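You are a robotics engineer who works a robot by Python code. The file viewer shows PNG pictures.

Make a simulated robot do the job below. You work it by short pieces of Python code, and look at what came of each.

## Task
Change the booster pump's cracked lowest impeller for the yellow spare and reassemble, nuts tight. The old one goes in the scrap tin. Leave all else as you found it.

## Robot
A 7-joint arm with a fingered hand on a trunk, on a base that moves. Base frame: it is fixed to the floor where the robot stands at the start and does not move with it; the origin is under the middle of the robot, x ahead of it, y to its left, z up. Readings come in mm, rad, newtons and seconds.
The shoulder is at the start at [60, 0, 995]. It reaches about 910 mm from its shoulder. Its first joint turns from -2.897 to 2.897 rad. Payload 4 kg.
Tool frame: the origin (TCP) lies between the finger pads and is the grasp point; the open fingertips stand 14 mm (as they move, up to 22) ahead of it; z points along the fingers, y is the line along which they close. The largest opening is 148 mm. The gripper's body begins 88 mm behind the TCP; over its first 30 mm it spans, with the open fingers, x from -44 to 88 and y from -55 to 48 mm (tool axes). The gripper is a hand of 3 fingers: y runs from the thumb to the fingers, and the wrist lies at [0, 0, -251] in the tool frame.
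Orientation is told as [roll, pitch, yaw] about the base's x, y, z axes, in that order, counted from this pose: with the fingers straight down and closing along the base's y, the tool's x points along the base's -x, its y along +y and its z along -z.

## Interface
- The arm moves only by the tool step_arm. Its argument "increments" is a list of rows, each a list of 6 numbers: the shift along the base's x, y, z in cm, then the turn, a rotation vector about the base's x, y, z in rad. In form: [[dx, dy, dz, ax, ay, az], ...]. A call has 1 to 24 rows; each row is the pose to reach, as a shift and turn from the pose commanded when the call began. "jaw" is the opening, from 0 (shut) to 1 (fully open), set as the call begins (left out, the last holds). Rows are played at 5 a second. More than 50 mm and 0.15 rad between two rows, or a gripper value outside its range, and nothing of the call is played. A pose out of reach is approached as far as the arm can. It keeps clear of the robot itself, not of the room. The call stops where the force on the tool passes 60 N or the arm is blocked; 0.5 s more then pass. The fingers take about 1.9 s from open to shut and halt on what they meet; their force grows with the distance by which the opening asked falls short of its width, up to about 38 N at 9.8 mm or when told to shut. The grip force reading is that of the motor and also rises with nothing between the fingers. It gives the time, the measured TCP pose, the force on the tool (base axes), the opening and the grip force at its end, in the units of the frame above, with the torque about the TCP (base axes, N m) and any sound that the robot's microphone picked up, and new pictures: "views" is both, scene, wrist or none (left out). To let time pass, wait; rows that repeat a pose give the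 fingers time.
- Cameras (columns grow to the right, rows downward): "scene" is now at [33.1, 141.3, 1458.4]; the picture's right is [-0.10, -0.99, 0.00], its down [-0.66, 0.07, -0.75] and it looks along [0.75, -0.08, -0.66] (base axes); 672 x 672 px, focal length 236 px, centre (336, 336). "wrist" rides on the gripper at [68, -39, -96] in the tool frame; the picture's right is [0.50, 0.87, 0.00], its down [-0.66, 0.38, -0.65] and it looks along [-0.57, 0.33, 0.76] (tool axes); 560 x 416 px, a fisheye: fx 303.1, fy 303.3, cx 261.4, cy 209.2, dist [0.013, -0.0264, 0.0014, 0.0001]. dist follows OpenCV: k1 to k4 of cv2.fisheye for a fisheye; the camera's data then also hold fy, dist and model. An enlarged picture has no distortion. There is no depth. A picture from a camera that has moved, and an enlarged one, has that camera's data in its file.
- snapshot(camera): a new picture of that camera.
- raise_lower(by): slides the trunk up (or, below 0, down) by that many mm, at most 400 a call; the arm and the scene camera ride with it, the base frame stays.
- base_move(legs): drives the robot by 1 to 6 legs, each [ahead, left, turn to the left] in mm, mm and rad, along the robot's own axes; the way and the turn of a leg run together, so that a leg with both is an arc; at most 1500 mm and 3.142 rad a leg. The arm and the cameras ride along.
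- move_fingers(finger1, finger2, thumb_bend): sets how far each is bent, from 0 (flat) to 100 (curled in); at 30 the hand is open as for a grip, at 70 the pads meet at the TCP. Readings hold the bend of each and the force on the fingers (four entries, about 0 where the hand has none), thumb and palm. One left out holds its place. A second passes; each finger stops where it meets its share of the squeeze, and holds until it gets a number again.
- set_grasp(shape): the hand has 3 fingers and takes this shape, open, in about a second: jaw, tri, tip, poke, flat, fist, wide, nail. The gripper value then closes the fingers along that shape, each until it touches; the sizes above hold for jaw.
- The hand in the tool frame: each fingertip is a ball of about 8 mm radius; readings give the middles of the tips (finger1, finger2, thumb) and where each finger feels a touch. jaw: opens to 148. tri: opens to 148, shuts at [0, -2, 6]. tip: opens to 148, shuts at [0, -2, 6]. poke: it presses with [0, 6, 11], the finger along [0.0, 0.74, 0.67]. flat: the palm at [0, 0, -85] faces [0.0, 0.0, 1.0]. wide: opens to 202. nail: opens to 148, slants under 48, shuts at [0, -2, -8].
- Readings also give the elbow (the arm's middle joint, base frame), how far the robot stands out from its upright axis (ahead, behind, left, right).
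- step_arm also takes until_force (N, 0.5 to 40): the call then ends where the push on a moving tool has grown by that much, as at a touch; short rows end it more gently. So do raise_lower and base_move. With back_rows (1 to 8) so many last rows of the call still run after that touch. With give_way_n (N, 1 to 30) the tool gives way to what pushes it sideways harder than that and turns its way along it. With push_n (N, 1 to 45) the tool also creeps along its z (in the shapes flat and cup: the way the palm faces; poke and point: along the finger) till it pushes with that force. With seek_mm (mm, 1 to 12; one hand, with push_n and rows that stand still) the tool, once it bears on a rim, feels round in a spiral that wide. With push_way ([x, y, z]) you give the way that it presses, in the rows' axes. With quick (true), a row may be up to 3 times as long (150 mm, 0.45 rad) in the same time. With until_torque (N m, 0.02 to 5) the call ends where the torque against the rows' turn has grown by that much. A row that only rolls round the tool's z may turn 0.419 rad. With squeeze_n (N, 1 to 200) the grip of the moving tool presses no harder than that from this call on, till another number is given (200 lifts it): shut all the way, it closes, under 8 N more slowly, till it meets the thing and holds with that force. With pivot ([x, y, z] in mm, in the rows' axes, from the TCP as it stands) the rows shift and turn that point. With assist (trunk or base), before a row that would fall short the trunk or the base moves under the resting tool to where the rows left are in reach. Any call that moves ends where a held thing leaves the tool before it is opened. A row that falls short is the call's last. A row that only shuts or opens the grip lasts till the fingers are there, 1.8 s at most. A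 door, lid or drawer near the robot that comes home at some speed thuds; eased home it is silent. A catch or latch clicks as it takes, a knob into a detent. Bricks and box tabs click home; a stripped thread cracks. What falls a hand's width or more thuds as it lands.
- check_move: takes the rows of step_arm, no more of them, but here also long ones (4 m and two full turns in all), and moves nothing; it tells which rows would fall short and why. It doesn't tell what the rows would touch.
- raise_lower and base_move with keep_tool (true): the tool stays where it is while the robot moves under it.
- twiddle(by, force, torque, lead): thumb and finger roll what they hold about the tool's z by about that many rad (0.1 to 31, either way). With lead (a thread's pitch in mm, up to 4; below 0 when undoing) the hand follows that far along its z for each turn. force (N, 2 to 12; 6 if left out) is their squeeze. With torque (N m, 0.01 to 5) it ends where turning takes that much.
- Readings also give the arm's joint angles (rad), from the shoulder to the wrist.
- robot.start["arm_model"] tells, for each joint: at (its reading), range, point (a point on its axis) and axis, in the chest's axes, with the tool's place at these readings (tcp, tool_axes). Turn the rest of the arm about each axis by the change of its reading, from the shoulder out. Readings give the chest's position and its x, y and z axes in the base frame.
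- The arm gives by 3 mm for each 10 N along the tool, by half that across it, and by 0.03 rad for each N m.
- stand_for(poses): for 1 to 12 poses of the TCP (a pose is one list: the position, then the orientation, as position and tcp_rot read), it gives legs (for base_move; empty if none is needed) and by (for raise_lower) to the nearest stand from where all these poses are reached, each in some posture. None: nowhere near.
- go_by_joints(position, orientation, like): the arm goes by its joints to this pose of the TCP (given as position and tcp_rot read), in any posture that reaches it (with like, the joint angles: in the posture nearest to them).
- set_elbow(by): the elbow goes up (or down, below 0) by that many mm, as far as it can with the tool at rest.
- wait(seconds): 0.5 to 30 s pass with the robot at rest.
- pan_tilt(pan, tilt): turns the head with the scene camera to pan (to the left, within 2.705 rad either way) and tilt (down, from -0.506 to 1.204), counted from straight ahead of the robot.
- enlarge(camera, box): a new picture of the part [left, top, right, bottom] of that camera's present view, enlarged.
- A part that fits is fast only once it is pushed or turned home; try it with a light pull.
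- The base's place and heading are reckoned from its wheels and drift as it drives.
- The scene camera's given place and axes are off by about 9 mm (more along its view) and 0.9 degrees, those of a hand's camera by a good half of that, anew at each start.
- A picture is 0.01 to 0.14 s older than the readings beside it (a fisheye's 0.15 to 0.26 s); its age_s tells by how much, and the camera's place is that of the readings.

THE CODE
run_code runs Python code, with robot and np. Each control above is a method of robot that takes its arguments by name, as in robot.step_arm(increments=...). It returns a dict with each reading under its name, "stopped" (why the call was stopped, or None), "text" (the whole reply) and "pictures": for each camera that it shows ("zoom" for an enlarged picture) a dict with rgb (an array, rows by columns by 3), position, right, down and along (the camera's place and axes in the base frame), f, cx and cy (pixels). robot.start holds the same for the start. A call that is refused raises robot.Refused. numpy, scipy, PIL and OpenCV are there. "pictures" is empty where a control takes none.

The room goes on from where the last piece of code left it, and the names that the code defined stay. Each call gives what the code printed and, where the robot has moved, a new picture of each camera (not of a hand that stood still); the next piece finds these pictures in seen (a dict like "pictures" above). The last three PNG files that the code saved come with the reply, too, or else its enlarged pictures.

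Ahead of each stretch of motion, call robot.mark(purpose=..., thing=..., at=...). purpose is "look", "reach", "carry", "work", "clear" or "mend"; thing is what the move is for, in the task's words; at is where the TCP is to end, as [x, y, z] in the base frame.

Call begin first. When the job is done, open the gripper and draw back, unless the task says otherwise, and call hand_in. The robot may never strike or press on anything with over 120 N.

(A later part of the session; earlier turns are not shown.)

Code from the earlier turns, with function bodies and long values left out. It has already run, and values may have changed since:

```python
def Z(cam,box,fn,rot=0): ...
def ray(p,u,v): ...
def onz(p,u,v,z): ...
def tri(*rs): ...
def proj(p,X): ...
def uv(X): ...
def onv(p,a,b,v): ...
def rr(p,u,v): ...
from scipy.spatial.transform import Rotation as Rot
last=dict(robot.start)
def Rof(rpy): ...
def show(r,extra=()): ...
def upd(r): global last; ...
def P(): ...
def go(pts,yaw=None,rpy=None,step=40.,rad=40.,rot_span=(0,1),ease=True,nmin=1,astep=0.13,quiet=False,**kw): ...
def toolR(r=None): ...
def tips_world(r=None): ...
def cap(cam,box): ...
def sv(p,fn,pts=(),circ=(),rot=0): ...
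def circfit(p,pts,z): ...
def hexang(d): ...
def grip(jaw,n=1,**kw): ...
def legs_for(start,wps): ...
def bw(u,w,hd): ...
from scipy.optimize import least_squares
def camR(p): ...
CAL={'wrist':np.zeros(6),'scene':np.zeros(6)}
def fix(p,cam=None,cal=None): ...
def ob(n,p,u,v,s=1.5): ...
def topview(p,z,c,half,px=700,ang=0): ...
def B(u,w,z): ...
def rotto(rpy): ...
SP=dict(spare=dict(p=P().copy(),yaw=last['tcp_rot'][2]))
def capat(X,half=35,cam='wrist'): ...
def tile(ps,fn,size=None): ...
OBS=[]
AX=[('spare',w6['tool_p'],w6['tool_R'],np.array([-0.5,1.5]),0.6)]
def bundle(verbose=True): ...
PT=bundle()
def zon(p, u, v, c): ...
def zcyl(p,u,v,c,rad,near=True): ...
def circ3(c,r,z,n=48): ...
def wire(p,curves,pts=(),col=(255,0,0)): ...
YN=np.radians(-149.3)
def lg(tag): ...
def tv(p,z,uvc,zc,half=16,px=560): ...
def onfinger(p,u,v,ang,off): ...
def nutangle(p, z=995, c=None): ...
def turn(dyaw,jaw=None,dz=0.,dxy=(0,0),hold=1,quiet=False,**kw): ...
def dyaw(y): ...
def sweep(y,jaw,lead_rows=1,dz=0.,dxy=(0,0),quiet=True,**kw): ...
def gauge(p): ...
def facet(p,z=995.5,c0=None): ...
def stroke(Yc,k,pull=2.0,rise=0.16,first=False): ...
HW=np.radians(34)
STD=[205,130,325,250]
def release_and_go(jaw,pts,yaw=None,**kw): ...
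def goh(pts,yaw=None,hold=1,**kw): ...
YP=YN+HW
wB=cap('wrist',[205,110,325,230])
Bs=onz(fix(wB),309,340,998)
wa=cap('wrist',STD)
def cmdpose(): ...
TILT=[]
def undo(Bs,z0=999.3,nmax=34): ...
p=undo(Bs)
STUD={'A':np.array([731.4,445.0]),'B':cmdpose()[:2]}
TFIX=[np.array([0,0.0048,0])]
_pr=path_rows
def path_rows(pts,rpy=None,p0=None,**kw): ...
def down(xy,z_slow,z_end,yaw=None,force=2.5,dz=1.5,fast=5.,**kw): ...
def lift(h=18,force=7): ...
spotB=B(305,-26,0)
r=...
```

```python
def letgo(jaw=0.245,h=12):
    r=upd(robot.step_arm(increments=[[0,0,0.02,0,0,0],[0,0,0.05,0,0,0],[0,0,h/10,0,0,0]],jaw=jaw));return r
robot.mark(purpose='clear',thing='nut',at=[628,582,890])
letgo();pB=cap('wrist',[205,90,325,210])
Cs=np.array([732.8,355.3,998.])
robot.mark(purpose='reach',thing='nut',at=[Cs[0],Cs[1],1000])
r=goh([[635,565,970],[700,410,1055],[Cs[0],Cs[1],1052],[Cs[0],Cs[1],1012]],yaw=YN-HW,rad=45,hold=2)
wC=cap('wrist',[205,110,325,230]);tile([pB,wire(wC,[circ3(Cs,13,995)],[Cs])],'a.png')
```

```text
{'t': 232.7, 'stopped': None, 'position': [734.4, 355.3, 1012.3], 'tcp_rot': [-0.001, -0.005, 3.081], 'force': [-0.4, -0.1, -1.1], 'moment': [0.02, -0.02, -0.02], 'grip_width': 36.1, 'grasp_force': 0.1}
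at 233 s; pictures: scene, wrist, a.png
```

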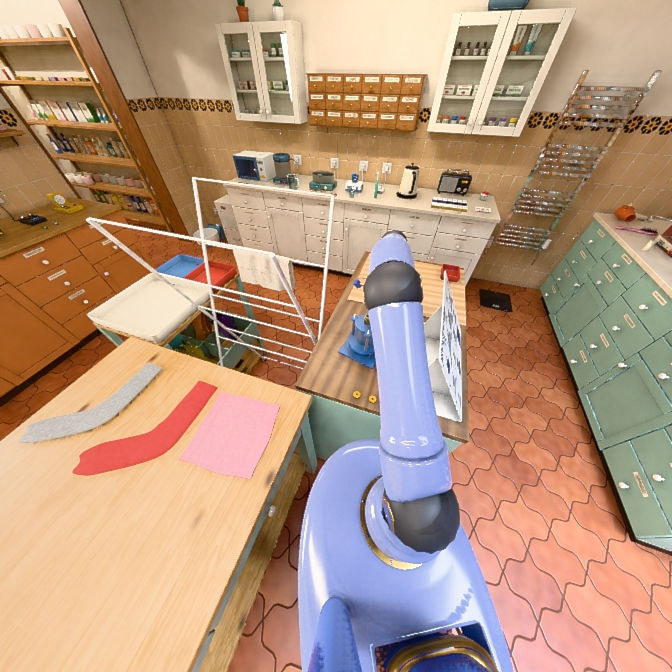

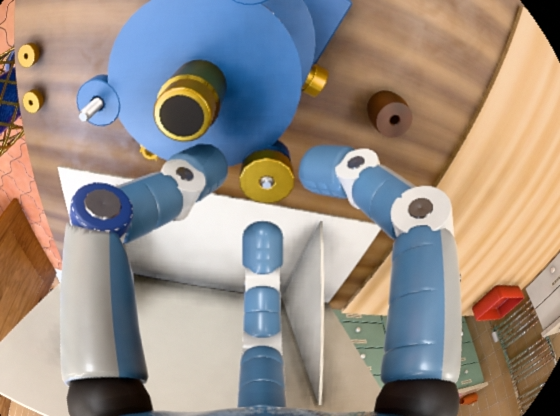

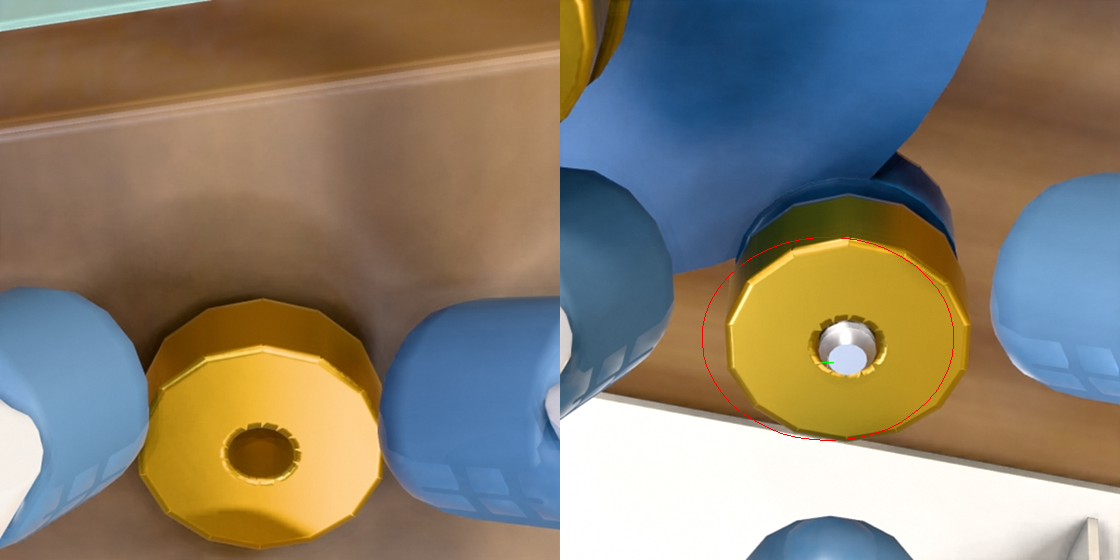

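```python
Cs=onz(fix(wC),288,360,998);print(Cs);ob('sC',wC,288,360,2)
r=goh([[Cs[0],Cs[1],1007],[Cs[0],Cs[1],999.5]],yaw=YN-HW,step=5,rad=3,jaw=0.225,hold=0)
robot.mark(purpose='work',thing='nut',at=[Cs[0],Cs[1],1003])
gauge_=gauge
def studvis(p):
    im=p['rgb'][300:380,225:325].astype(float);m=(im.min(2)>150)&(im[...,2]>0.85*im[...,0]);return (0,0,0,-m.sum()/100.)
gauge=studvis
def undo(Bs,z0=999.5,nmax=26):
    c=cmdpose();print('cmd',c,'meas',P())
    d=np.r_[Bs[:2],z0]-c
    r=upd(robot.step_arm(increments=[list(d/10)+[0,0,0]]+[list(d/10)+[0,0,0.004*i] for i in range(1,5)],jaw=0,squeeze_n=25));show(r,['finger forces'])
    r=sweep(YN+HW,0,lead_rows=1,until_torque=1.2,quiet=False)
    if r['stopped']: return
    pull=0;F=np.zeros(2);ps=[]
    for k in range(1,nmax):
        npull=0.16 if k<23 else 2.0
        r0=sweep(YN-HW,0.225,lead_rows=2 if k==1 else 1,dz=-pull+(0.15 if pull>1 else 0),dxy=0.12*F);pull=npull if npull>1 else 0
        r=sweep(YN+HW,0.13,lead_rows=2,dz=npull,squeeze_n=10)
        TILT.extend([r0['tcp_rot'][:2],r['tcp_rot'][:2]])
        F=np.clip(np.array(r['force'][:2]),-4,4);p=cap('wrist',STD);g=-gauge(p)[3];ps.append(p)
        print(k,r['t'],r0['position'],'|',r['position'],r['force'],r['moment'][2],r['grip_width'],g,r0['stopped'],r['stopped'])
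        if r0['stopped'] or r['stopped'] or (k>=23 and g<0.3 and r['force'][2]>-1): break
    return ps
TILT=[];ps_=undo(Cs);tile([ps_[0]]+ps_[-3:],'a.png');print(np.mean(TILT,0)*1e3,np.std(TILT,0)*1e3)
```

```text
[734.05 353.63 998.  ]
{'t': 234.0, 'stopped': None, 'position': [733.8, 352.7, 999.9], 'tcp_rot': [-0.001, -0.005, 3.081], 'force': [-0.3, 0.4, 0.6], 'moment': [0.03, 0.01, 0.02], 'grip_width': 33.5, 'grasp_force': 0.0}
cmd [ 734.07  353.64 1000.03] meas [733.8 352.7 999.9]
{'t': 235.6, 'stopped': None, 'position': [734.9, 354.9, 998.6], 'tcp_rot': [-0.003, -0.006, 3.097], 'force': [-0.2, 0.7, 0.2], 'moment': [0.04, 0.02, -0.01], 'grip_width': 22.8, 'grasp_force': 18.1, 'finger forces': [13.6, 15.9, 0.1, 0.2, 14.6, 0.0]}
236.9 None [733.6, 355.5, 998.9] [-0.003, -0.003, -2.009] F [0.0, 4.4, -0.3] M [0.0, 0.01, -0.05] 22.4 25.1 [21.2, 22.6, 0.0, 0.0, 22.1, 0.1] None
1 240.2 [733.3, 353.5, 998.5] | [734.3, 354.3, 998.7] [2.4, 0.9, 0.0] -0.06 25.1 17.43 None None
2 242.9 [734.0, 352.1, 998.7] | [733.5, 353.7, 999.2] [0.0, 0.2, 0.0] -0.02 25.8 16.89 None None
3 245.7 [735.7, 353.1, 999.0] | [734.7, 355.2, 999.0] [1.3, 2.7, 0.2] -0.02 23.7 15.89 None None
4 248.6 [734.5, 353.1, 999.4] | [734.4, 353.6, 999.1] [-0.3, 0.8, -0.1] -0.01 24.8 15.84 None None
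5 251.5 [734.5, 352.6, 999.2] | [734.5, 354.2, 1000.6] [-1.3, 0.8, -0.3] -0.04 24.2 15.14 None None
6 254.4 [734.6, 355.7, 999.5] | [733.6, 354.9, 1000.2] [-1.7, 2.8, 0.0] -0.03 23.7 14.85 None None
7 257.1 [734.0, 354.6, 1000.7] | [733.3, 354.8, 1000.3] [1.7, 1.3, 0.3] -0.01 25.5 14.65 None None
8 259.9 [733.3, 354.9, 1000.3] | [735.0, 354.3, 999.9] [-0.6, -0.3, -0.1] 0.0 23.2 13.16 None None
9 262.8 [733.8, 354.3, 1000.4] | [733.4, 354.4, 1000.4] [1.7, 1.4, -0.8] -0.01 24.9 12.7 None None
10 265.5 [733.6, 354.2, 1000.8] | [733.7, 354.0, 1000.5] [0.2, 0.1, 0.8] -0.05 23.2 11.9 None None
11 268.3 [734.0, 354.0, 1000.9] | [734.1, 353.5, 1001.4] [-2.4, -0.1, -0.5] -0.04 23.9 10.85 None None
12 271.6 [735.2, 353.0, 1001.8] | [733.8, 354.1, 1002.1] [-2.6, 0.3, -1.9] -0.05 24.8 10.99 None None
13 274.8 [732.8, 355.7, 1002.2] | [733.1, 355.4, 1000.9] [-1.2, 0.4, -0.5] -0.02 24.9 10.6 None None
14 277.6 [734.1, 354.5, 1002.2] | [734.0, 354.0, 1002.5] [-0.2, -0.2, 0.1] -0.03 25.1 10.39 None None
15 280.5 [733.0, 354.2, 1001.3] | [733.6, 355.3, 1002.1] [-1.2, -4.1, -1.3] -0.01 23.8 10.34 None None
16 284.1 [732.9, 354.6, 1001.2] | [732.9, 355.1, 1001.0] [0.9, 1.1, 0.0] -0.01 24.5 10.37 None None
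17 287.0 [733.3, 355.6, 1003.5] | [733.7, 354.7, 1002.3] [-1.3, -1.5, 0.7] -0.05 22.2 10.48 None None
18 289.9 [733.6, 354.8, 1002.7] | [733.2, 354.0, 1003.2] [1.6, -1.7, 0.1] 0.02 23.9 10.4 None None
19 292.7 [733.9, 353.7, 1002.5] | [733.9, 353.8, 1002.8] [-0.7, -0.7, 0.2] -0.06 24.6 10.35 None None
20 295.5 [733.4, 355.3, 1003.0] | [734.5, 354.7, 1001.5] [0.4, 0.4, 0.6] -0.01 25.0 10.42 None None
21 298.3 [733.7, 354.8, 1003.2] | [733.6, 354.9, 1002.9] [1.6, 1.9, 0.0] -0.03 23.8 9.88 None None
22 301.0 [733.4, 354.0, 1002.6] | [733.5, 353.3, 1004.4] [0.3, -1.2, 0.4] -0.03 23.3 10.07 None None
23 303.8 [734.7, 353.9, 1003.7] | [734.5, 353.7, 1004.1] [-1.1, 2.7, -2.3] -0.05 23.2 9.89 None None
24 306.3 [733.8, 355.0, 1005.6] | [733.7, 354.3, 1005.7] [0.1, 0.4, -1.0] 0.0 25.1 1.2 None None
25 309.2 [734.4, 354.8, 1005.4] | [733.9, 353.9, 1006.2] [0.4, 1.2, -0.1] -0.01 22.9 1.92 None None
[-4.22 -6.52] [1.97 2.12]
at 309 s; pictures: scene, wrist, a.png
```

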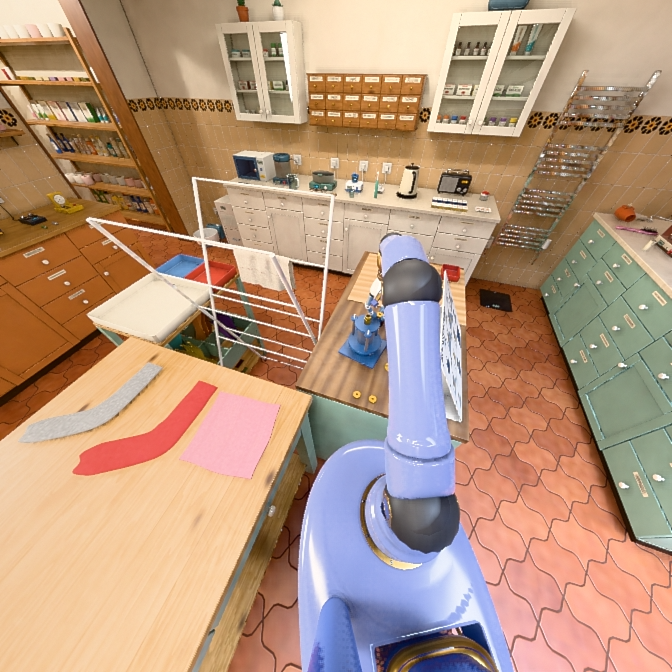

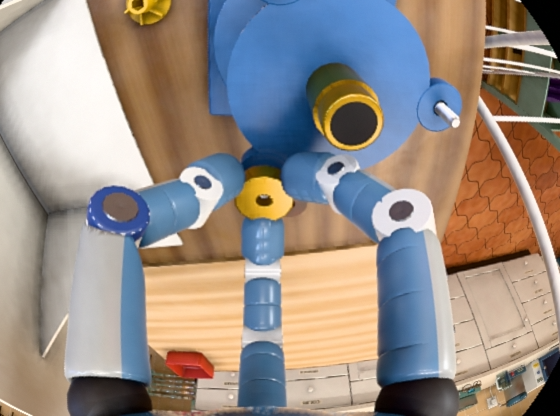

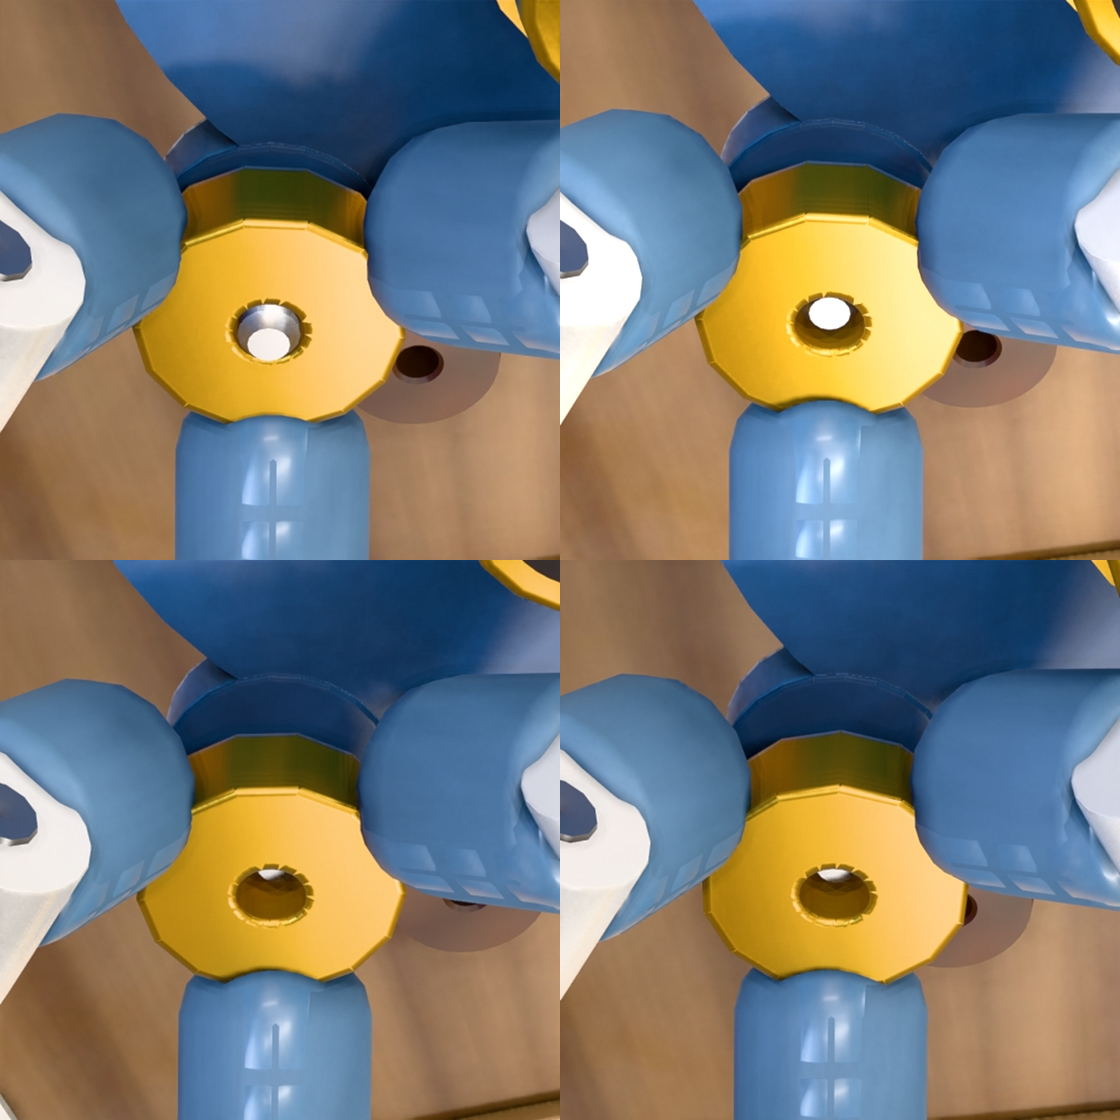

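```python
gauge=gauge_
STUD['C']=cmdpose()[:2];print(STUD)
TFIX=[Rot.from_rotvec([0,0,YP]).apply([0.0042,0.0065,0])]
spotC=B(253,-24,0)
robot.mark(purpose='carry',thing='nut',at=[spotC[0],spotC[1],854])
r=lift()
if not r['stopped']:
    r=go([[725,365,1048],[635,480,1035],[spotC[0],spotC[1],950],[spotC[0],spotC[1],861]],yaw=YP,rad=50)
    r=down(spotC,861,846,dz=1.2)
    SP['nutC']=dict(p=P().copy(),yaw=YP)
    sv(cap('wrist',STD),'a.png')
```

```text
{'A': array([731.4, 445. ]), 'B': array([810.47, 401.33]), 'C': array([733.89, 354.11])}
{'t': 310.6, 'stopped': None, 'position': [734.8, 355.0, 1024.4], 'tcp_rot': [-0.006, -0.006, -2.013], 'force': [0.1, -0.1, -0.8], 'moment': [0.01, 0.03, 0.0], 'grip_width': 23.0, 'grasp_force': 9.3}
{'t': 313.4, 'stopped': None, 'position': [575.8, 574.3, 859.4], 'tcp_rot': [-0.004, 0.0, -2.013], 'force': [-0.6, 0.9, -0.2], 'moment': [-0.02, 0.0, 0.01], 'grip_width': 23.0, 'grasp_force': 10.1}
{'t': 315.2, 'stopped': "stopped in row 6: the force on the tool changed by as much as was asked; the commanded pose now lies on the row's line, as far along as the tool got", 'position': [578.1, 573.2, 855.9], 'tcp_rot': [-0.002, 0.0, -2.013], 'force': [-0.9, 0.1, 2.3], 'moment': [-0.02, 0.01, -0.01], 'grip_width': 22.4, 'grasp_force': 9.7}
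at 315 s; pictures: scene, wrist, a.png
```

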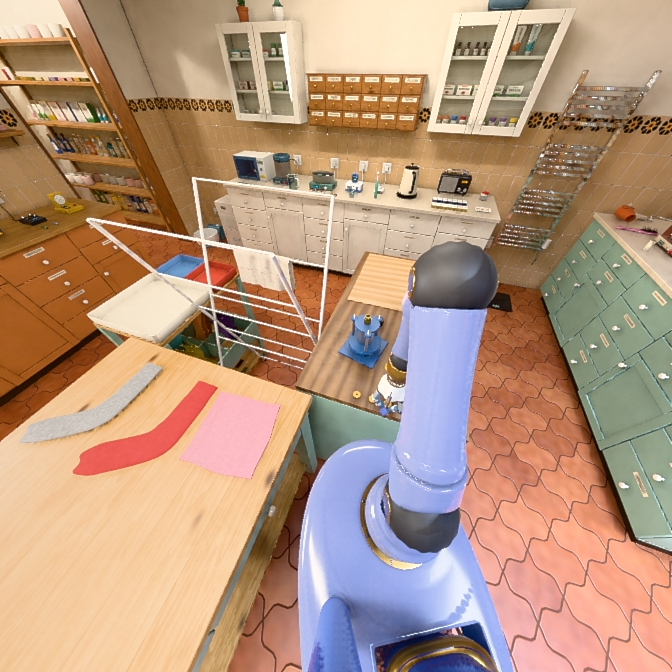

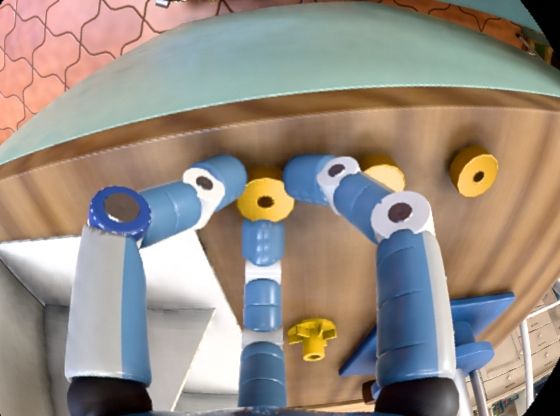

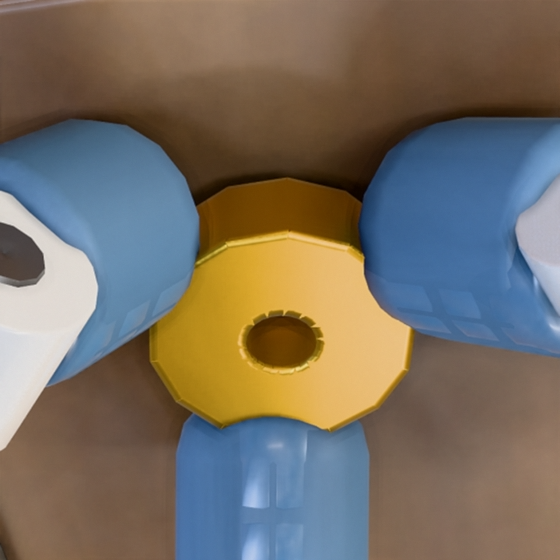

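```python
C0=np.mean([STUD[k] for k in 'ABC'],0);print(C0);YS=np.radians(-88.6)
robot.mark(purpose='clear',thing='nut',at=[578,573,890])
letgo();pC=cap('wrist',[205,90,325,210])
robot.mark(purpose='reach',thing='pump cover',at=[C0[0],C0[1],1005])
r=goh([[600,555,980],[720,430,1062],[C0[0],C0[1],1060],[C0[0],C0[1],1036]],yaw=YS,rad=45,hold=2)
wO=cap('wrist',[205,110,325,230]);wO2=cap('wrist',[130,10,400,280])
tile([wire(wO,[circ3(C0,10,1017)],[np.r_[C0,1017]]),wire(wO2,[circ3(C0,43.5,982)],[np.r_[STUD[k],998] for k in 'ABC'])],'a.png')
```

```text
[758.58 400.15]
{'t': 320.0, 'stopped': None, 'position': [759.3, 400.4, 1036.4], 'tcp_rot': [0.001, -0.002, -1.543], 'force': [0.1, 0.1, -0.1], 'moment': [-0.01, 0.0, -0.01], 'grip_width': 36.1, 'grasp_force': 0.0}
at 320 s; pictures: scene, wrist, a.png
```

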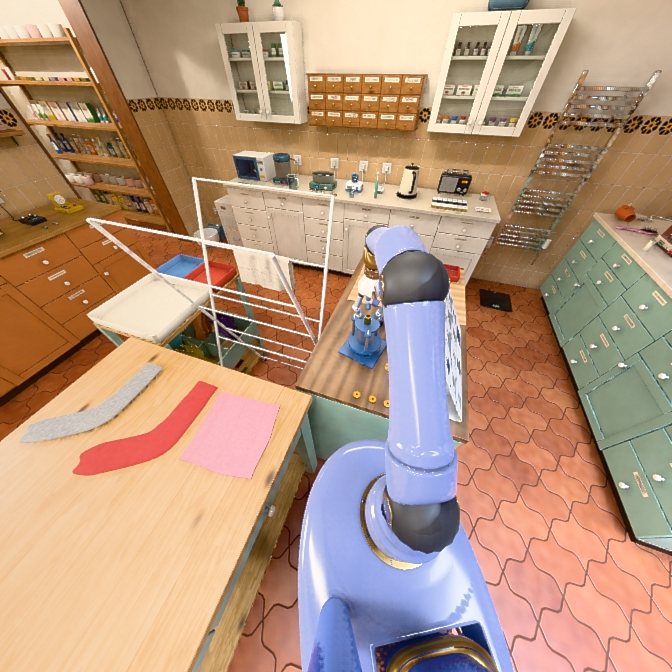

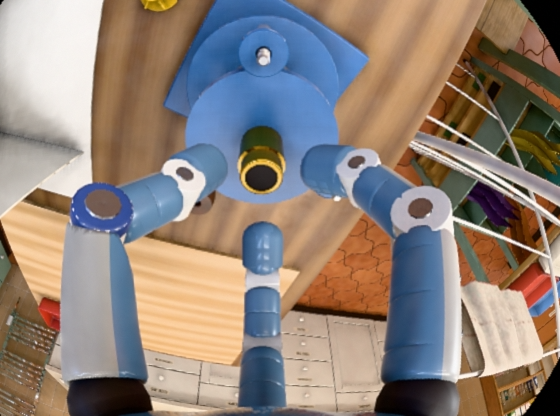

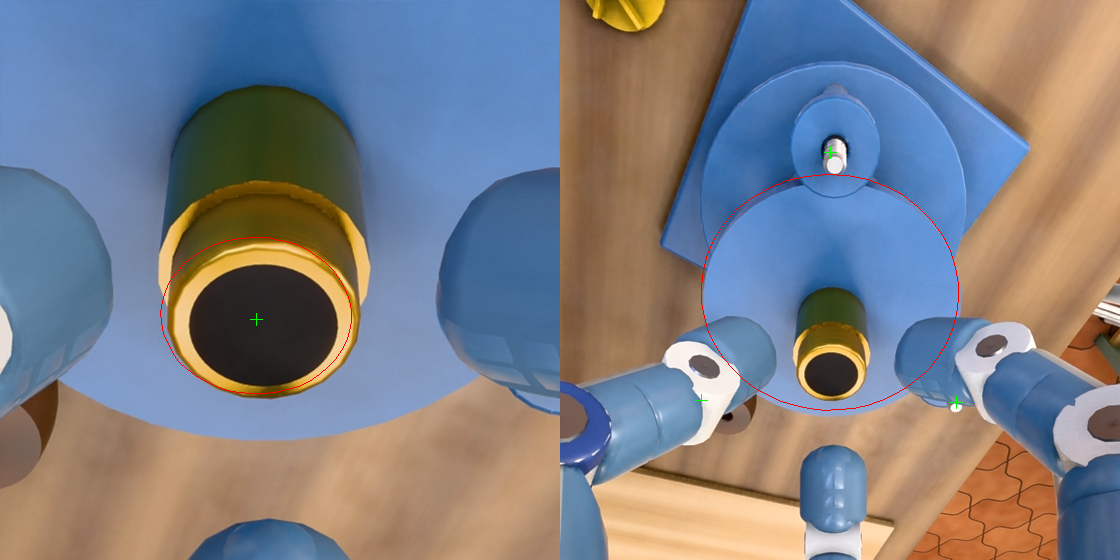

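```python
wO3=capat(np.r_[STUD['A'],998],25);wO4=capat(PT['plL'],20);wO5=capat(PT['plN']+[0,-145,0],20)
sv(wO3,'a.png');sv(wO4,'b.png')
```

```text
at 320 s; pictures: a.png, b.png
```

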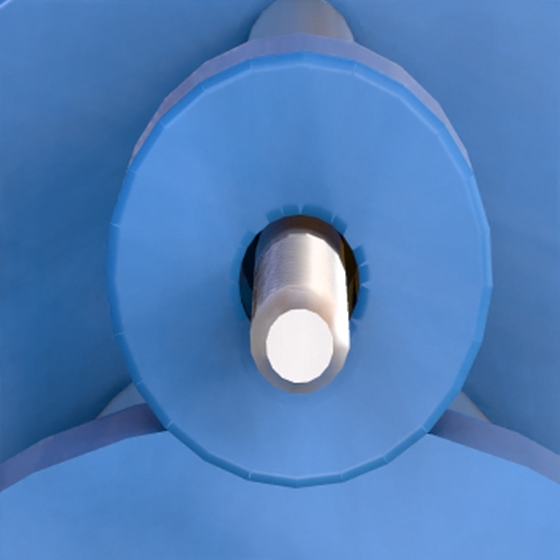

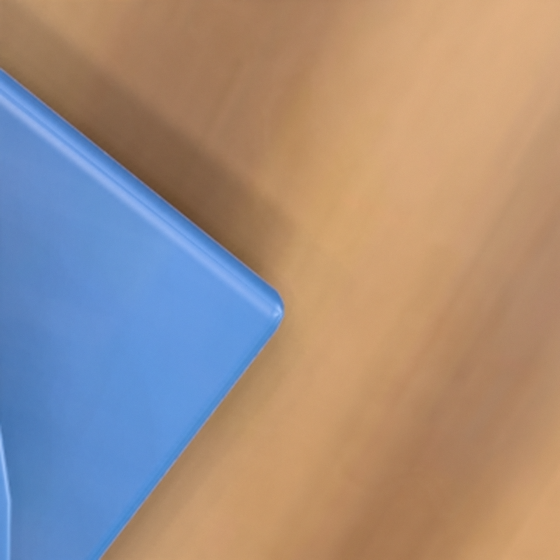

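```python
ob('sA',wO3,299,346,2.5);ob('plL',wO4,277,315,4);ob('outlet',wO,264,325,2);ob('sB',wO2,396,407,1.5)
import inspect
src_sig=[0.35]
def bundle(verbose=True,ps=0.8,rs=0.003):
    names=sorted({o[0] for o in OBS});X0=[PT[n] if n in PT else tri(*[ray(fix(o[1]),o[2],o[3]) for o in OBS if o[0]==n])[0] for n in names]
    key=lambda p:(p['cam'],)+tuple(np.round(p['position'],1))
    keys=sorted({key(o[1]) for o in OBS});ki={k:i for i,k in enumerate(keys)}
    sg=np.r_[[3]*3,[.006]*3,[6,6,9],[.011]*3];sp_=np.tile(np.r_[[ps]*3,[rs]*3],len(keys));n0=12+6*len(keys)
    def f(x):
        cal={'wrist':x[:6],'scene':x[6:12]};D=x[12:n0].reshape(-1,6);Xs=dict(zip(names,x[n0:].reshape(-1,3)));fx={}
        def F(p):
            if id(p) not in fx:
                q=fix(p,cal=cal);d=D[ki[key(p)]];Rd=Rot.from_rotvec(d[3:]).as_matrix()
                c=p['tool_p'] if p['cam']=='wrist' else q['position']
                q['position']=c+Rd@(q['position']-c)+d[:3]
                for a in ('right','down','along'): q[a]=Rd@q[a]
                fx[id(p)]=q
            return fx[id(p)]
        r=[x[:12]/sg,x[12:n0]/sp_]
        for n,p,u,v,s in OBS: r.append((proj(F(p),Xs[n])-[u,v])/s)
        for n,tp,tR,xy,s in AX: r.append(((tR.T@(Xs[n]-tp))[:2]-xy)/s)
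        r.append([(Xs[n][2]-998.7)/0.5 for n in('sA','sB','sC')]+[0])
        return np.concatenate(r)
    s=least_squares(f,np.r_[CAL['wrist'],CAL['scene'],np.zeros(6*len(keys)),np.ravel(X0)],x_scale=np.r_[sg,sp_,np.ones(3*len(names))],loss='soft_l1',f_scale=2,max_nfev=25)
    CAL['wrist']=s.x[:6];CAL['scene']=s.x[6:12];P_=dict(zip(names,s.x[n0:].reshape(-1,3)))
    sd=np.sqrt(np.diag(np.linalg.pinv(s.jac.T@s.jac)))
    print('wrist',s.x[:3],s.x[3:6]*1e3,'sd',sd[:3],sd[3:6]*1e3);print('scene',s.x[6:9],s.x[9:12]*1e3)
    for k,d in zip(keys,s.x[12:n0].reshape(-1,6)): print(k[0],np.array(k[1:]),d[:3],d[3:]*1e3)
    for n,k in zip(names,sd[n0:].reshape(-1,3)): print(n,P_[n],k)
    return P_
I3=Rof([0,0,YN])
AX=AX[:1]+[('sA',np.array([731.6,444.5,1000]),I3,np.zeros(2),0.7),('sB',np.array([811.2,400.6,1000]),I3,np.zeros(2),0.7),('sC',np.array([733.8,354.4,1000]),I3,np.zeros(2),0.7)]
CAL_old={k:v.copy() for k,v in CAL.items()}
PT=bundle()
print(onz(fix(wO),264,325,PT['outlet'][2]),onz(fix(wO3),299,346,998.7))
```

```text
wrist [-0.37 -2.3  -4.8 ] [-5.42 -2.13 -6.38] sd [0.64 0.63 0.73] [2.79 2.89 3.2 ]
scene [-0.68 -4.27  0.43] [11.8  -3.04 -2.65]
scene [ 530.1  965.2 1574.7] [-0.   -0.02  0.02] [-0.59  0.37  0.31]
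scene [ 530.9  965.2 1446.1] [ 0.04 -0.02  0.02] [-0.04 -0.83 -0.02]
wrist [ 498.1  624.6 1264.3] [0.13 0.19 0.16] [ 0.43 -0.49  0.02]
wrist [ 582.4  498.7 1033. ] [-0.56 -0.75 -0.33] [ 1.2  -0.38 -1.47]
wrist [588.  494.3 967. ] [ 0.54  1.02 -0.46] [ 0.05 -0.06 -0.11]
wrist [ 718.8  467.7 1133.2] [-0.85  0.17  0.12] [0.42 0.94 0.31]
wrist [ 732.7  522.5 1095.9] [ 0.07  0.68 -0.34] [ 0.19 -0.2  -1.97]
wrist [ 758.5  517.7 1149.2] [-1.91 -0.14  0.48] [-1.26  4.67  3.6 ]
wrist [ 768.4  514.4 1094.9] [ 0.55 -0.64  0.24] [ 0.   -0.01 -0.01]
wrist [ 770.7  511.2 1107.5] [ 0.65 -0.3   0.22] [-0.31 -0.1   0.74]
wrist [ 770.9  510.8 1107.1] [ 0.57 -0.56  0.14] [-0.08 -0.09 -0.01]
wrist [ 804.1  390.4 1107.6] [-0.8   0.79  0.23] [ 0.13  0.14 -0.02]
wrist [ 876.2  438.1 1108.7] [ 0.45  0.22 -0.36] [ 0.05 -0.06  0.03]
outlet [ 757.74  401.89 1019.9 ] [0.76 1.14 1.5 ]
plL [831.   474.35 850.86] [0.83 0.74 1.29]
plN [685.56 471.66 850.67] [0.57 0.52 0.96]
prop [543.06 545.5  842.87] [1.34 0.77 1.83]
sA [732.09 444.41 998.51] [0.37 0.38 0.38]
sB [810.8  400.72 998.85] [0.45 0.47 0.43]
sC [733.54 354.63 998.68] [0.38 0.42 0.37]
spare [631.06 429.47 866.65] [0.45 0.48 1.06]
[ 758.51  401.84 1019.9 ] [732.96 444.27 998.7 ]
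at 320 s; pictures: none, as the robot has not moved
```

```python
C0=np.mean([PT[k][:2] for k in('sA','sB','sC')],0);print(C0)
r=goh([[C0[0],C0[1]+0.3,1005]],step=12,hold=0)
r=grip(0,squeeze_n=20)
FULL=[130,0,400,270]
cov0=cap('wrist',FULL);cov0a=cap('wrist',[215,10,315,110]);cov0b=cap('wrist',STD)
robot.mark(purpose='carry',thing='pump cover',at=list(B(500,-95,875)))
r=upd(robot.step_arm(increments=[[0,0,z/10,0,0,0] for z in (2,4,7,10,14,18,23,28,33,38,38)],until_force=15));show(r,['finger forces','fingertips'])
cov1=cap('wrist',FULL);cov1a=cap('wrist',[215,10,315,110]);tile([cov0,cov1,cov0a,cov1a],'a.png')
```

```text
[758.81 399.92]
{'t': 321.3, 'stopped': None, 'position': [758.0, 400.4, 1004.4], 'tcp_rot': [0.001, -0.002, -1.543], 'force': [0.4, 0.8, -0.3], 'moment': [-0.03, -0.02, 0.0], 'grip_width': 36.1, 'grasp_force': 0.2}
{'t': 322.8, 'stopped': None, 'position': [758.9, 400.5, 1004.8], 'tcp_rot': [0.001, -0.002, -1.544], 'force': [-1.9, -0.8, -0.2], 'moment': [0.02, 0.07, 0.0], 'grip_width': 15.7, 'grasp_force': 13.8, 'fingertips': [[13.4, 9.0, 5.7], [-15.0, 9.7, 5.7], [0.3, -15.1, 6.7]], 'finger forces': [12.7, 12.7, 0.0, 0.1, 14.7, 0.0]}
{'t': 325.2, 'stopped': None, 'position': [758.4, 399.0, 1043.3], 'tcp_rot': [0.003, -0.002, -1.543], 'force': [0.0, 0.4, -2.0], 'moment': [0.02, -0.01, 0.0], 'grip_width': 15.7, 'grasp_force': 19.7, 'finger forces': [18.0, 17.8, 0.0, 0.0, 18.9, 0.0], 'fingertips': [[13.4, 9.0, 5.7], [-15.7, 8.9, 4.3], [0.2, -13.5, 5.1]]}
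at 325 s; pictures: scene, wrist, a.png
```

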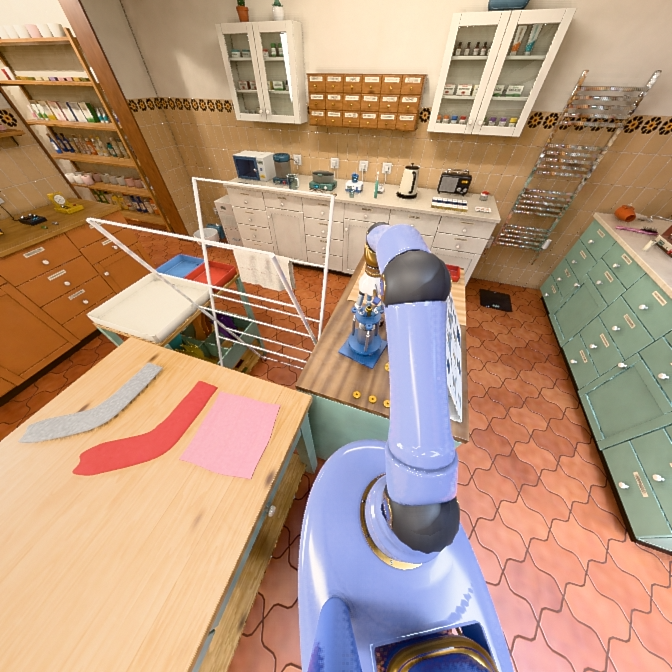

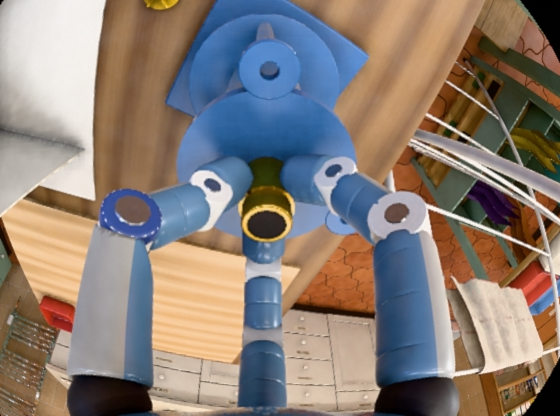

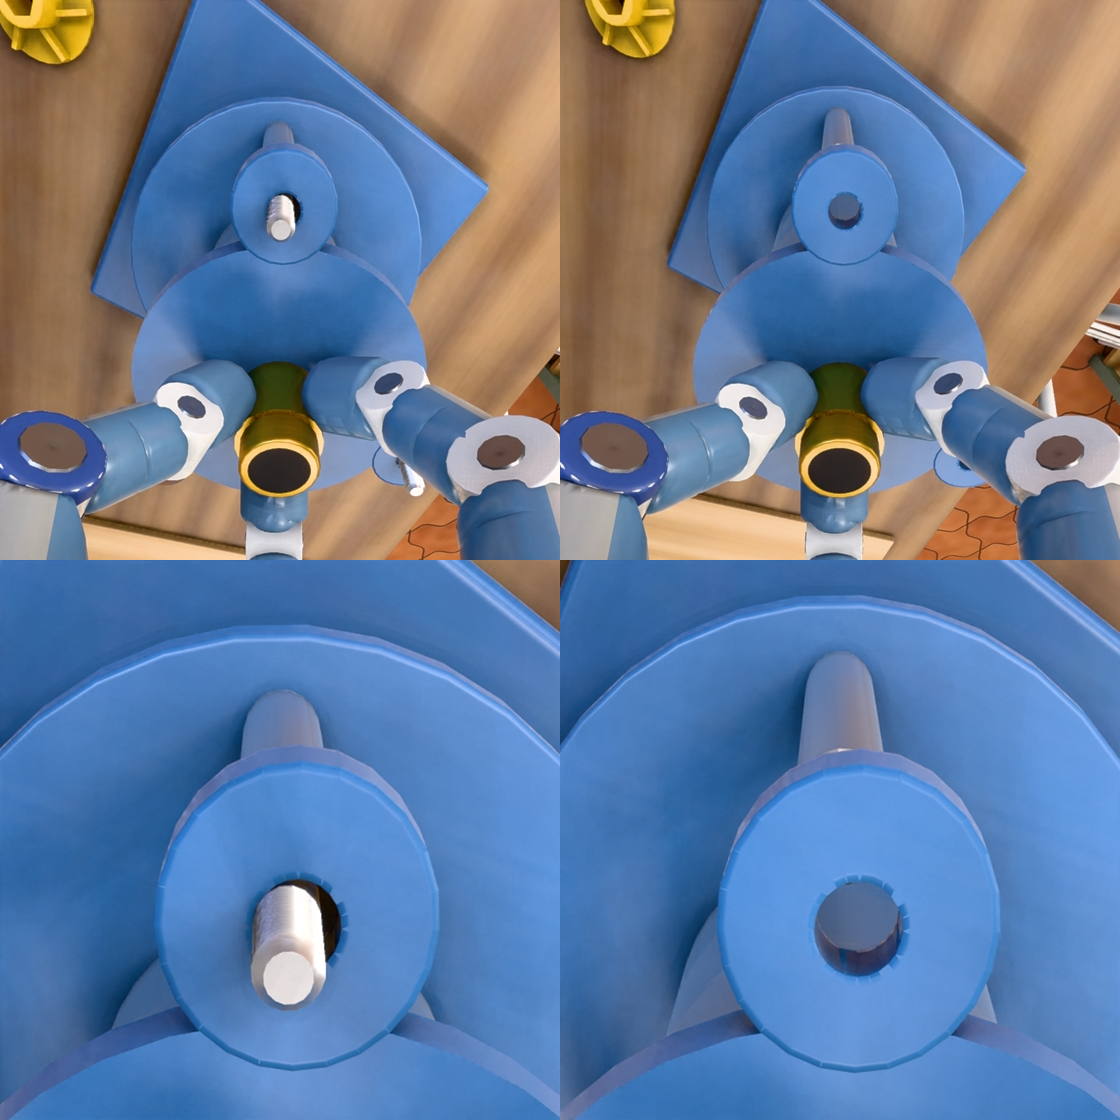

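```python
s=cap('scene',[335,290,405,360]);sv(s,'b.png')
spot=B(505,-85,0)
r=go([[765,415,1065],[spot[0]-5,spot[1]-15,1040],[spot[0],spot[1],990],[spot[0],spot[1],886]],rad=40,step=35)
pre=dict(seen['wrist']);sv(cap('wrist',[80,0,480,300]),'a.png')
r=down(spot,886,865,dz=1.4,force=3.5)
SP['cover']=dict(p=P().copy(),yaw=last['tcp_rot'][2],cmd=cmdpose())
cov2a=cap('wrist',[215,10,315,110]);sv(cov2a,'c.png')
```

```text
{'t': 327.9, 'stopped': None, 'position': [837.4, 572.5, 887.1], 'tcp_rot': [0.001, -0.002, -1.543], 'force': [0.3, 0.3, -2.3], 'moment': [0.02, 0.01, 0.01], 'grip_width': 15.7, 'grasp_force': 19.8}
{'t': 330.7, 'stopped': "stopped in row 12: the force on the tool changed by as much as was asked; the commanded pose now lies on the row's line, as far along as the tool got", 'position': [836.8, 571.5, 874.5], 'tcp_rot': [0.001, -0.002, -1.543], 'force': [-0.7, 0.7, -1.4], 'moment': [0.0, 0.09, 0.0], 'grip_width': 16.1, 'grasp_force': 20.5}
at 331 s; pictures: scene, wrist, b.png, a.png, c.png
```

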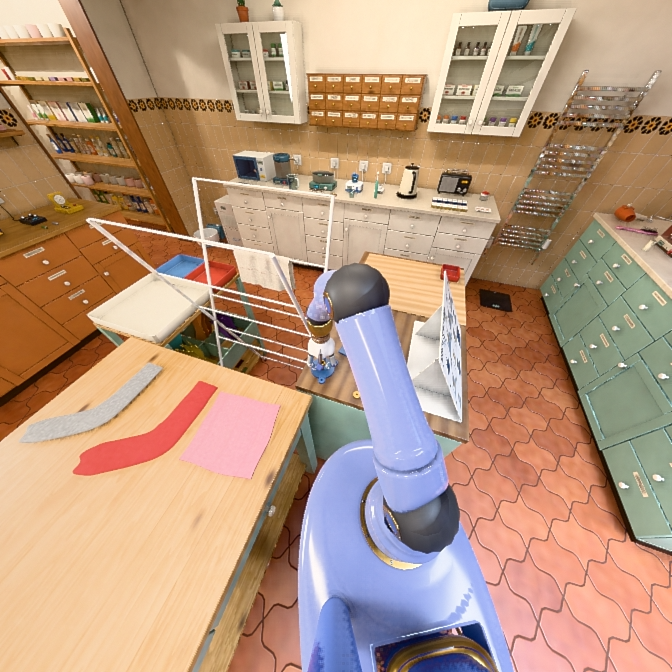

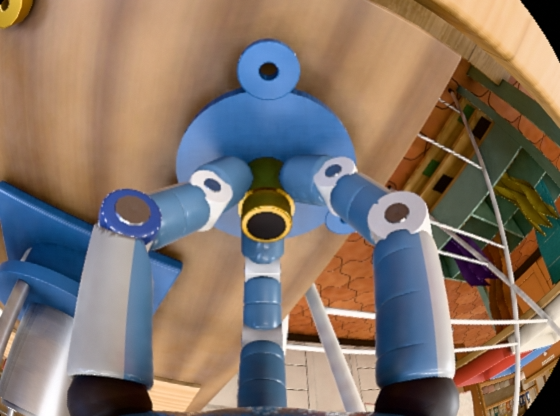

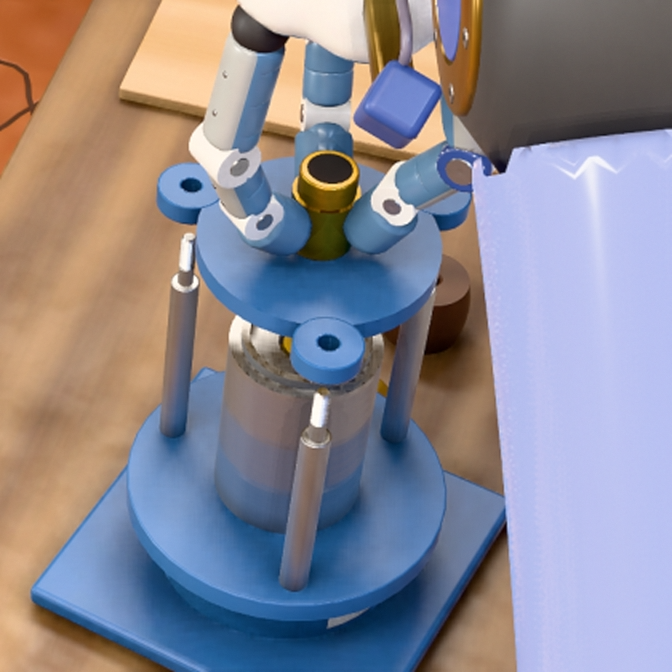

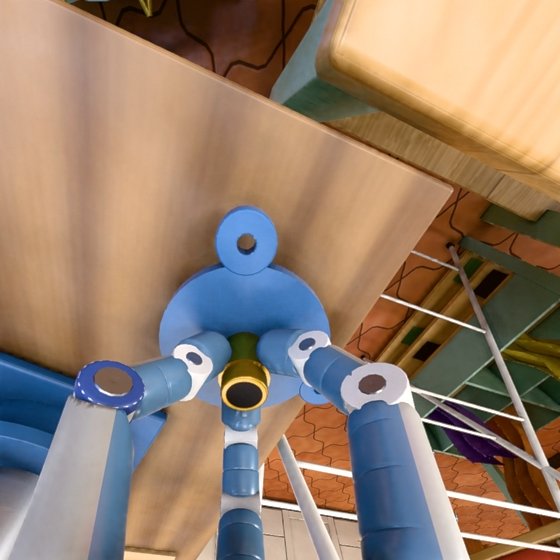

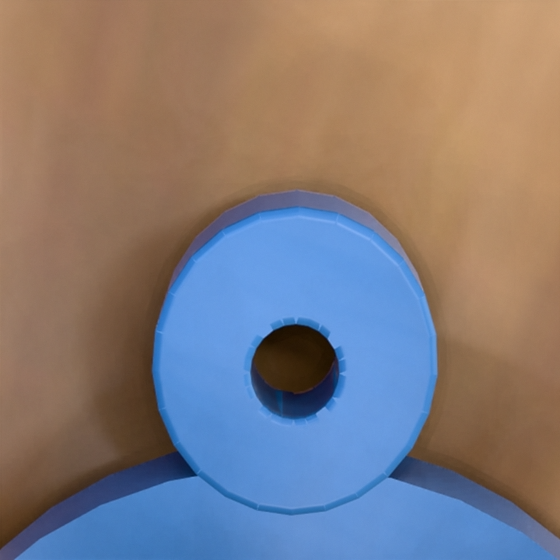

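```python
robot.mark(purpose='clear',thing='pump cover',at=[837,571,915])
r=upd(robot.step_arm(increments=[[0,0,0.02,0,0,0],[0,0,0.04,0,0,0],[0,0,0.06,0,0,0],[0,0,1.2,0,0,0]],jaw=0.27))
cov3=cap('wrist',FULL)
robot.mark(purpose='reach',thing='top stage casing',at=[C0[0],C0[1],967])
r=goh([[835,568,960],[785,450,1040],[C0[0],C0[1],1040],[C0[0],C0[1],1005]],yaw=YS,rad=40,hold=2,jaw=0.5)
k3=cap('wrist',[185,70,345,230]);k3z=cap('wrist',[225,110,305,190])
s=cap('scene',[335,290,405,360])
tile([wire(k3,[circ3(C0,28,974)],[np.r_[C0,974]]),k3z,cov3],'a.png');sv(s,'b.png')
```

```text
{'t': 335.6, 'stopped': None, 'position': [759.1, 400.7, 1005.3], 'tcp_rot': [0.001, -0.002, -1.543], 'force': [-0.5, 0.8, -0.5], 'moment': [-0.01, 0.02, 0.03], 'grip_width': 73.1, 'grasp_force': 0.0}
at 336 s; pictures: scene, wrist, a.png, b.png
```

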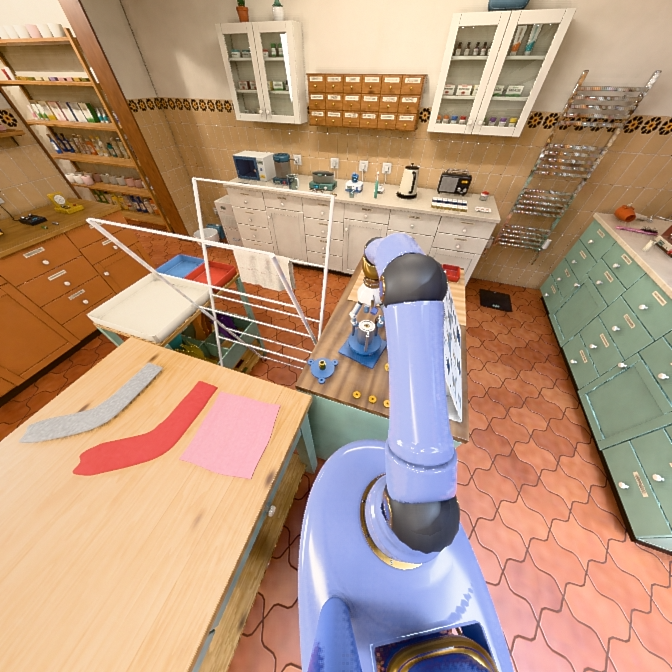

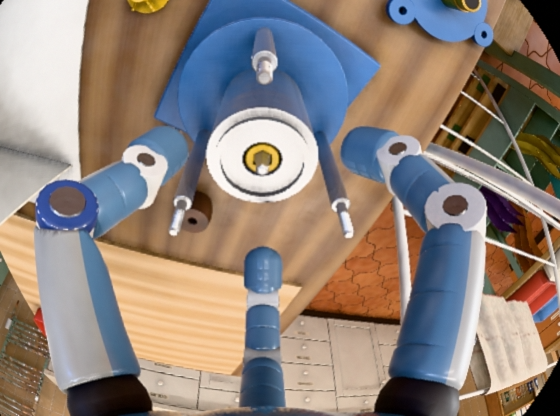

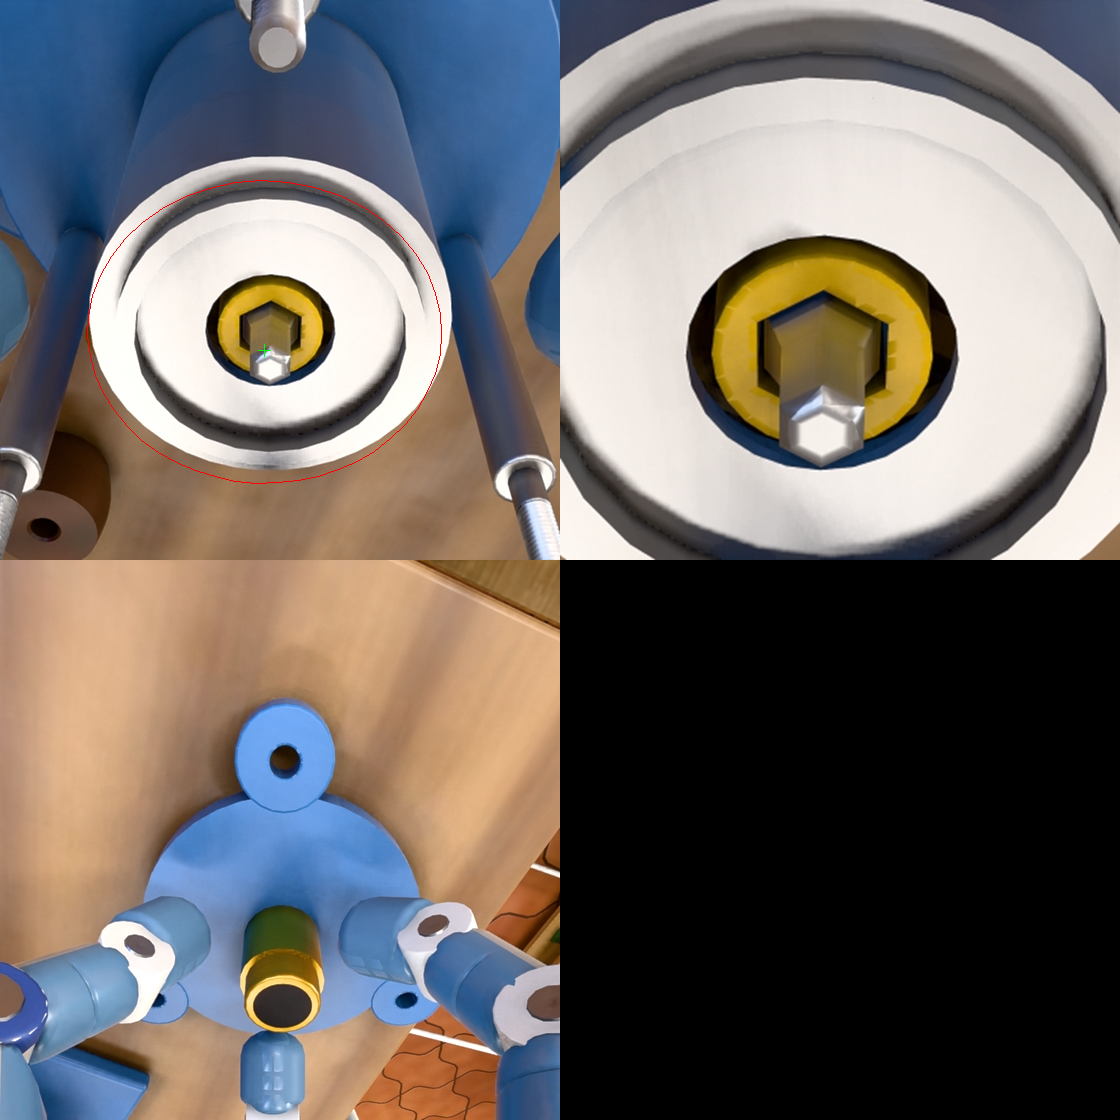

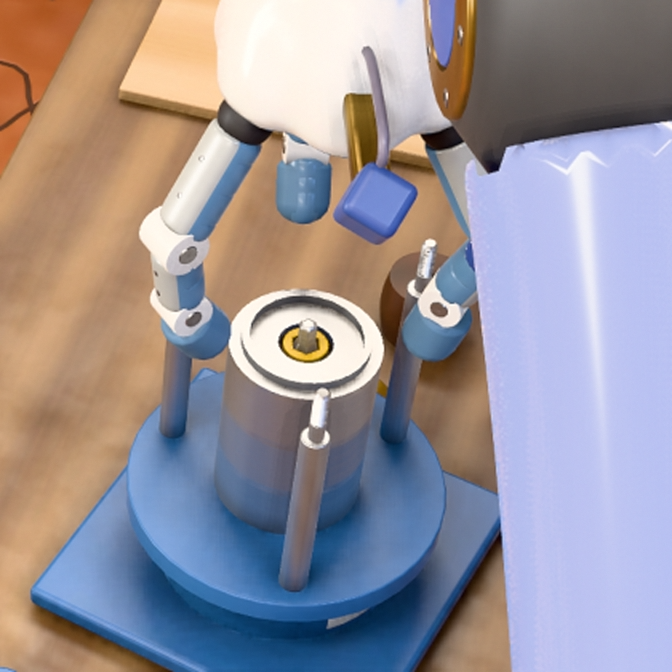

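```python
kB=capat(PT['sB'],20);kC=capat(PT['sC'],20);kA=capat(PT['sA'],20)
tile([wire(q,[],[PT[k]]) for q,k in((kA,'sA'),(kB,'sB'),(kC,'sC'))],'a.png')
outer=[(88,315),(120,222),(200,166),(270,156),(350,170),(420,225),(451,310),(425,400),(350,455),(270,469),(180,450),(110,395)]
for z in (968,971,974): print(z,circfit(fix(k3),outer,z))
print('hole',[ (z,circfit(fix(k3z),[(126,355),(170,265),(265,236),(355,265),(398,355),(360,435),(262,467),(165,435)],z)) for z in (968,971)])
print('hub',[ (z,circfit(fix(k3z),[(152,350),(185,280),(262,255),(340,280),(372,350),(345,415),(180,415)],z)) for z in (965,968,971)])
print('tip',[onz(fix(k3z),262,438,z) for z in (978,981,984)])
print('scene tip',tri(ray(fix(k3z),262,438),ray(fix(s),307,325)),'scene hole',tri(ray(fix(k3z),262,350),ray(fix(s),306,343)),'studA',tri(ray(fix(k3),277,47),ray(fix(s),322,395)))
hx=[(262,292),(327,322),(326,390),(197,388),(197,320)]
Bq=np.array([onz(fix(k3z),*q,969) for q in hx]);c=onz(fix(k3z),262,355,969);print(np.degrees(hexang(Bq-c)),np.linalg.norm(Bq-c,axis=1))
sh=[(262,407),(303,425),(303,450),(262,466),(222,449),(222,424)]
print('shaft width',np.linalg.norm(onz(fix(k3z),305,410,976)-onz(fix(k3z),219,410,976)))
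```

```text
968 (array([759.63, 399.87]), np.float64(29.76116469357295), np.float64(0.5610025084630621))
971 (array([758.66, 401.47]), np.float64(29.103300063042354), np.float64(0.548601659496974))
974 (array([757.68, 403.07]), np.float64(28.445435432500165), np.float64(0.5362008105467666))
hole [(968, (array([759.72, 400.04]), np.float64(10.650306826762032), np.float64(0.1857404207950406))), (971, (array([758.74, 401.63]), np.float64(10.41488391111629), np.float64(0.18163466572404907)))]
hub [(965, (array([760.53, 398.71]), np.float64(8.886794339896024), np.float64(0.11813676186965516))), (968, (array([759.56, 400.3 ]), np.float64(8.694601893108075), np.float64(0.11558184810245464))), (971, (array([758.58, 401.89]), np.float64(8.502409446280724), np.float64(0.11302693430622135)))]
tip [array([760.18, 399.36, 978.  ]), array([759.11, 401.1 , 981.  ]), array([758.04, 402.83, 984.  ])]
scene tip (array([758.39, 402.68, 983.79]), [0.25054542345097475, 0.25054542345130837]) scene hole (array([756.45, 405.85, 978.03]), [0.31277278299391315, 0.31277278299419026]) studA (array([ 731.85,  446.33, 1000.6 ]), [0.014503243981040395, 0.014503243981276342])
1.3453764400735035 [5.56 5.79 5.96 5.94 5.88]
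shaft width 6.46930552565669
at 336 s; pictures: a.png
```

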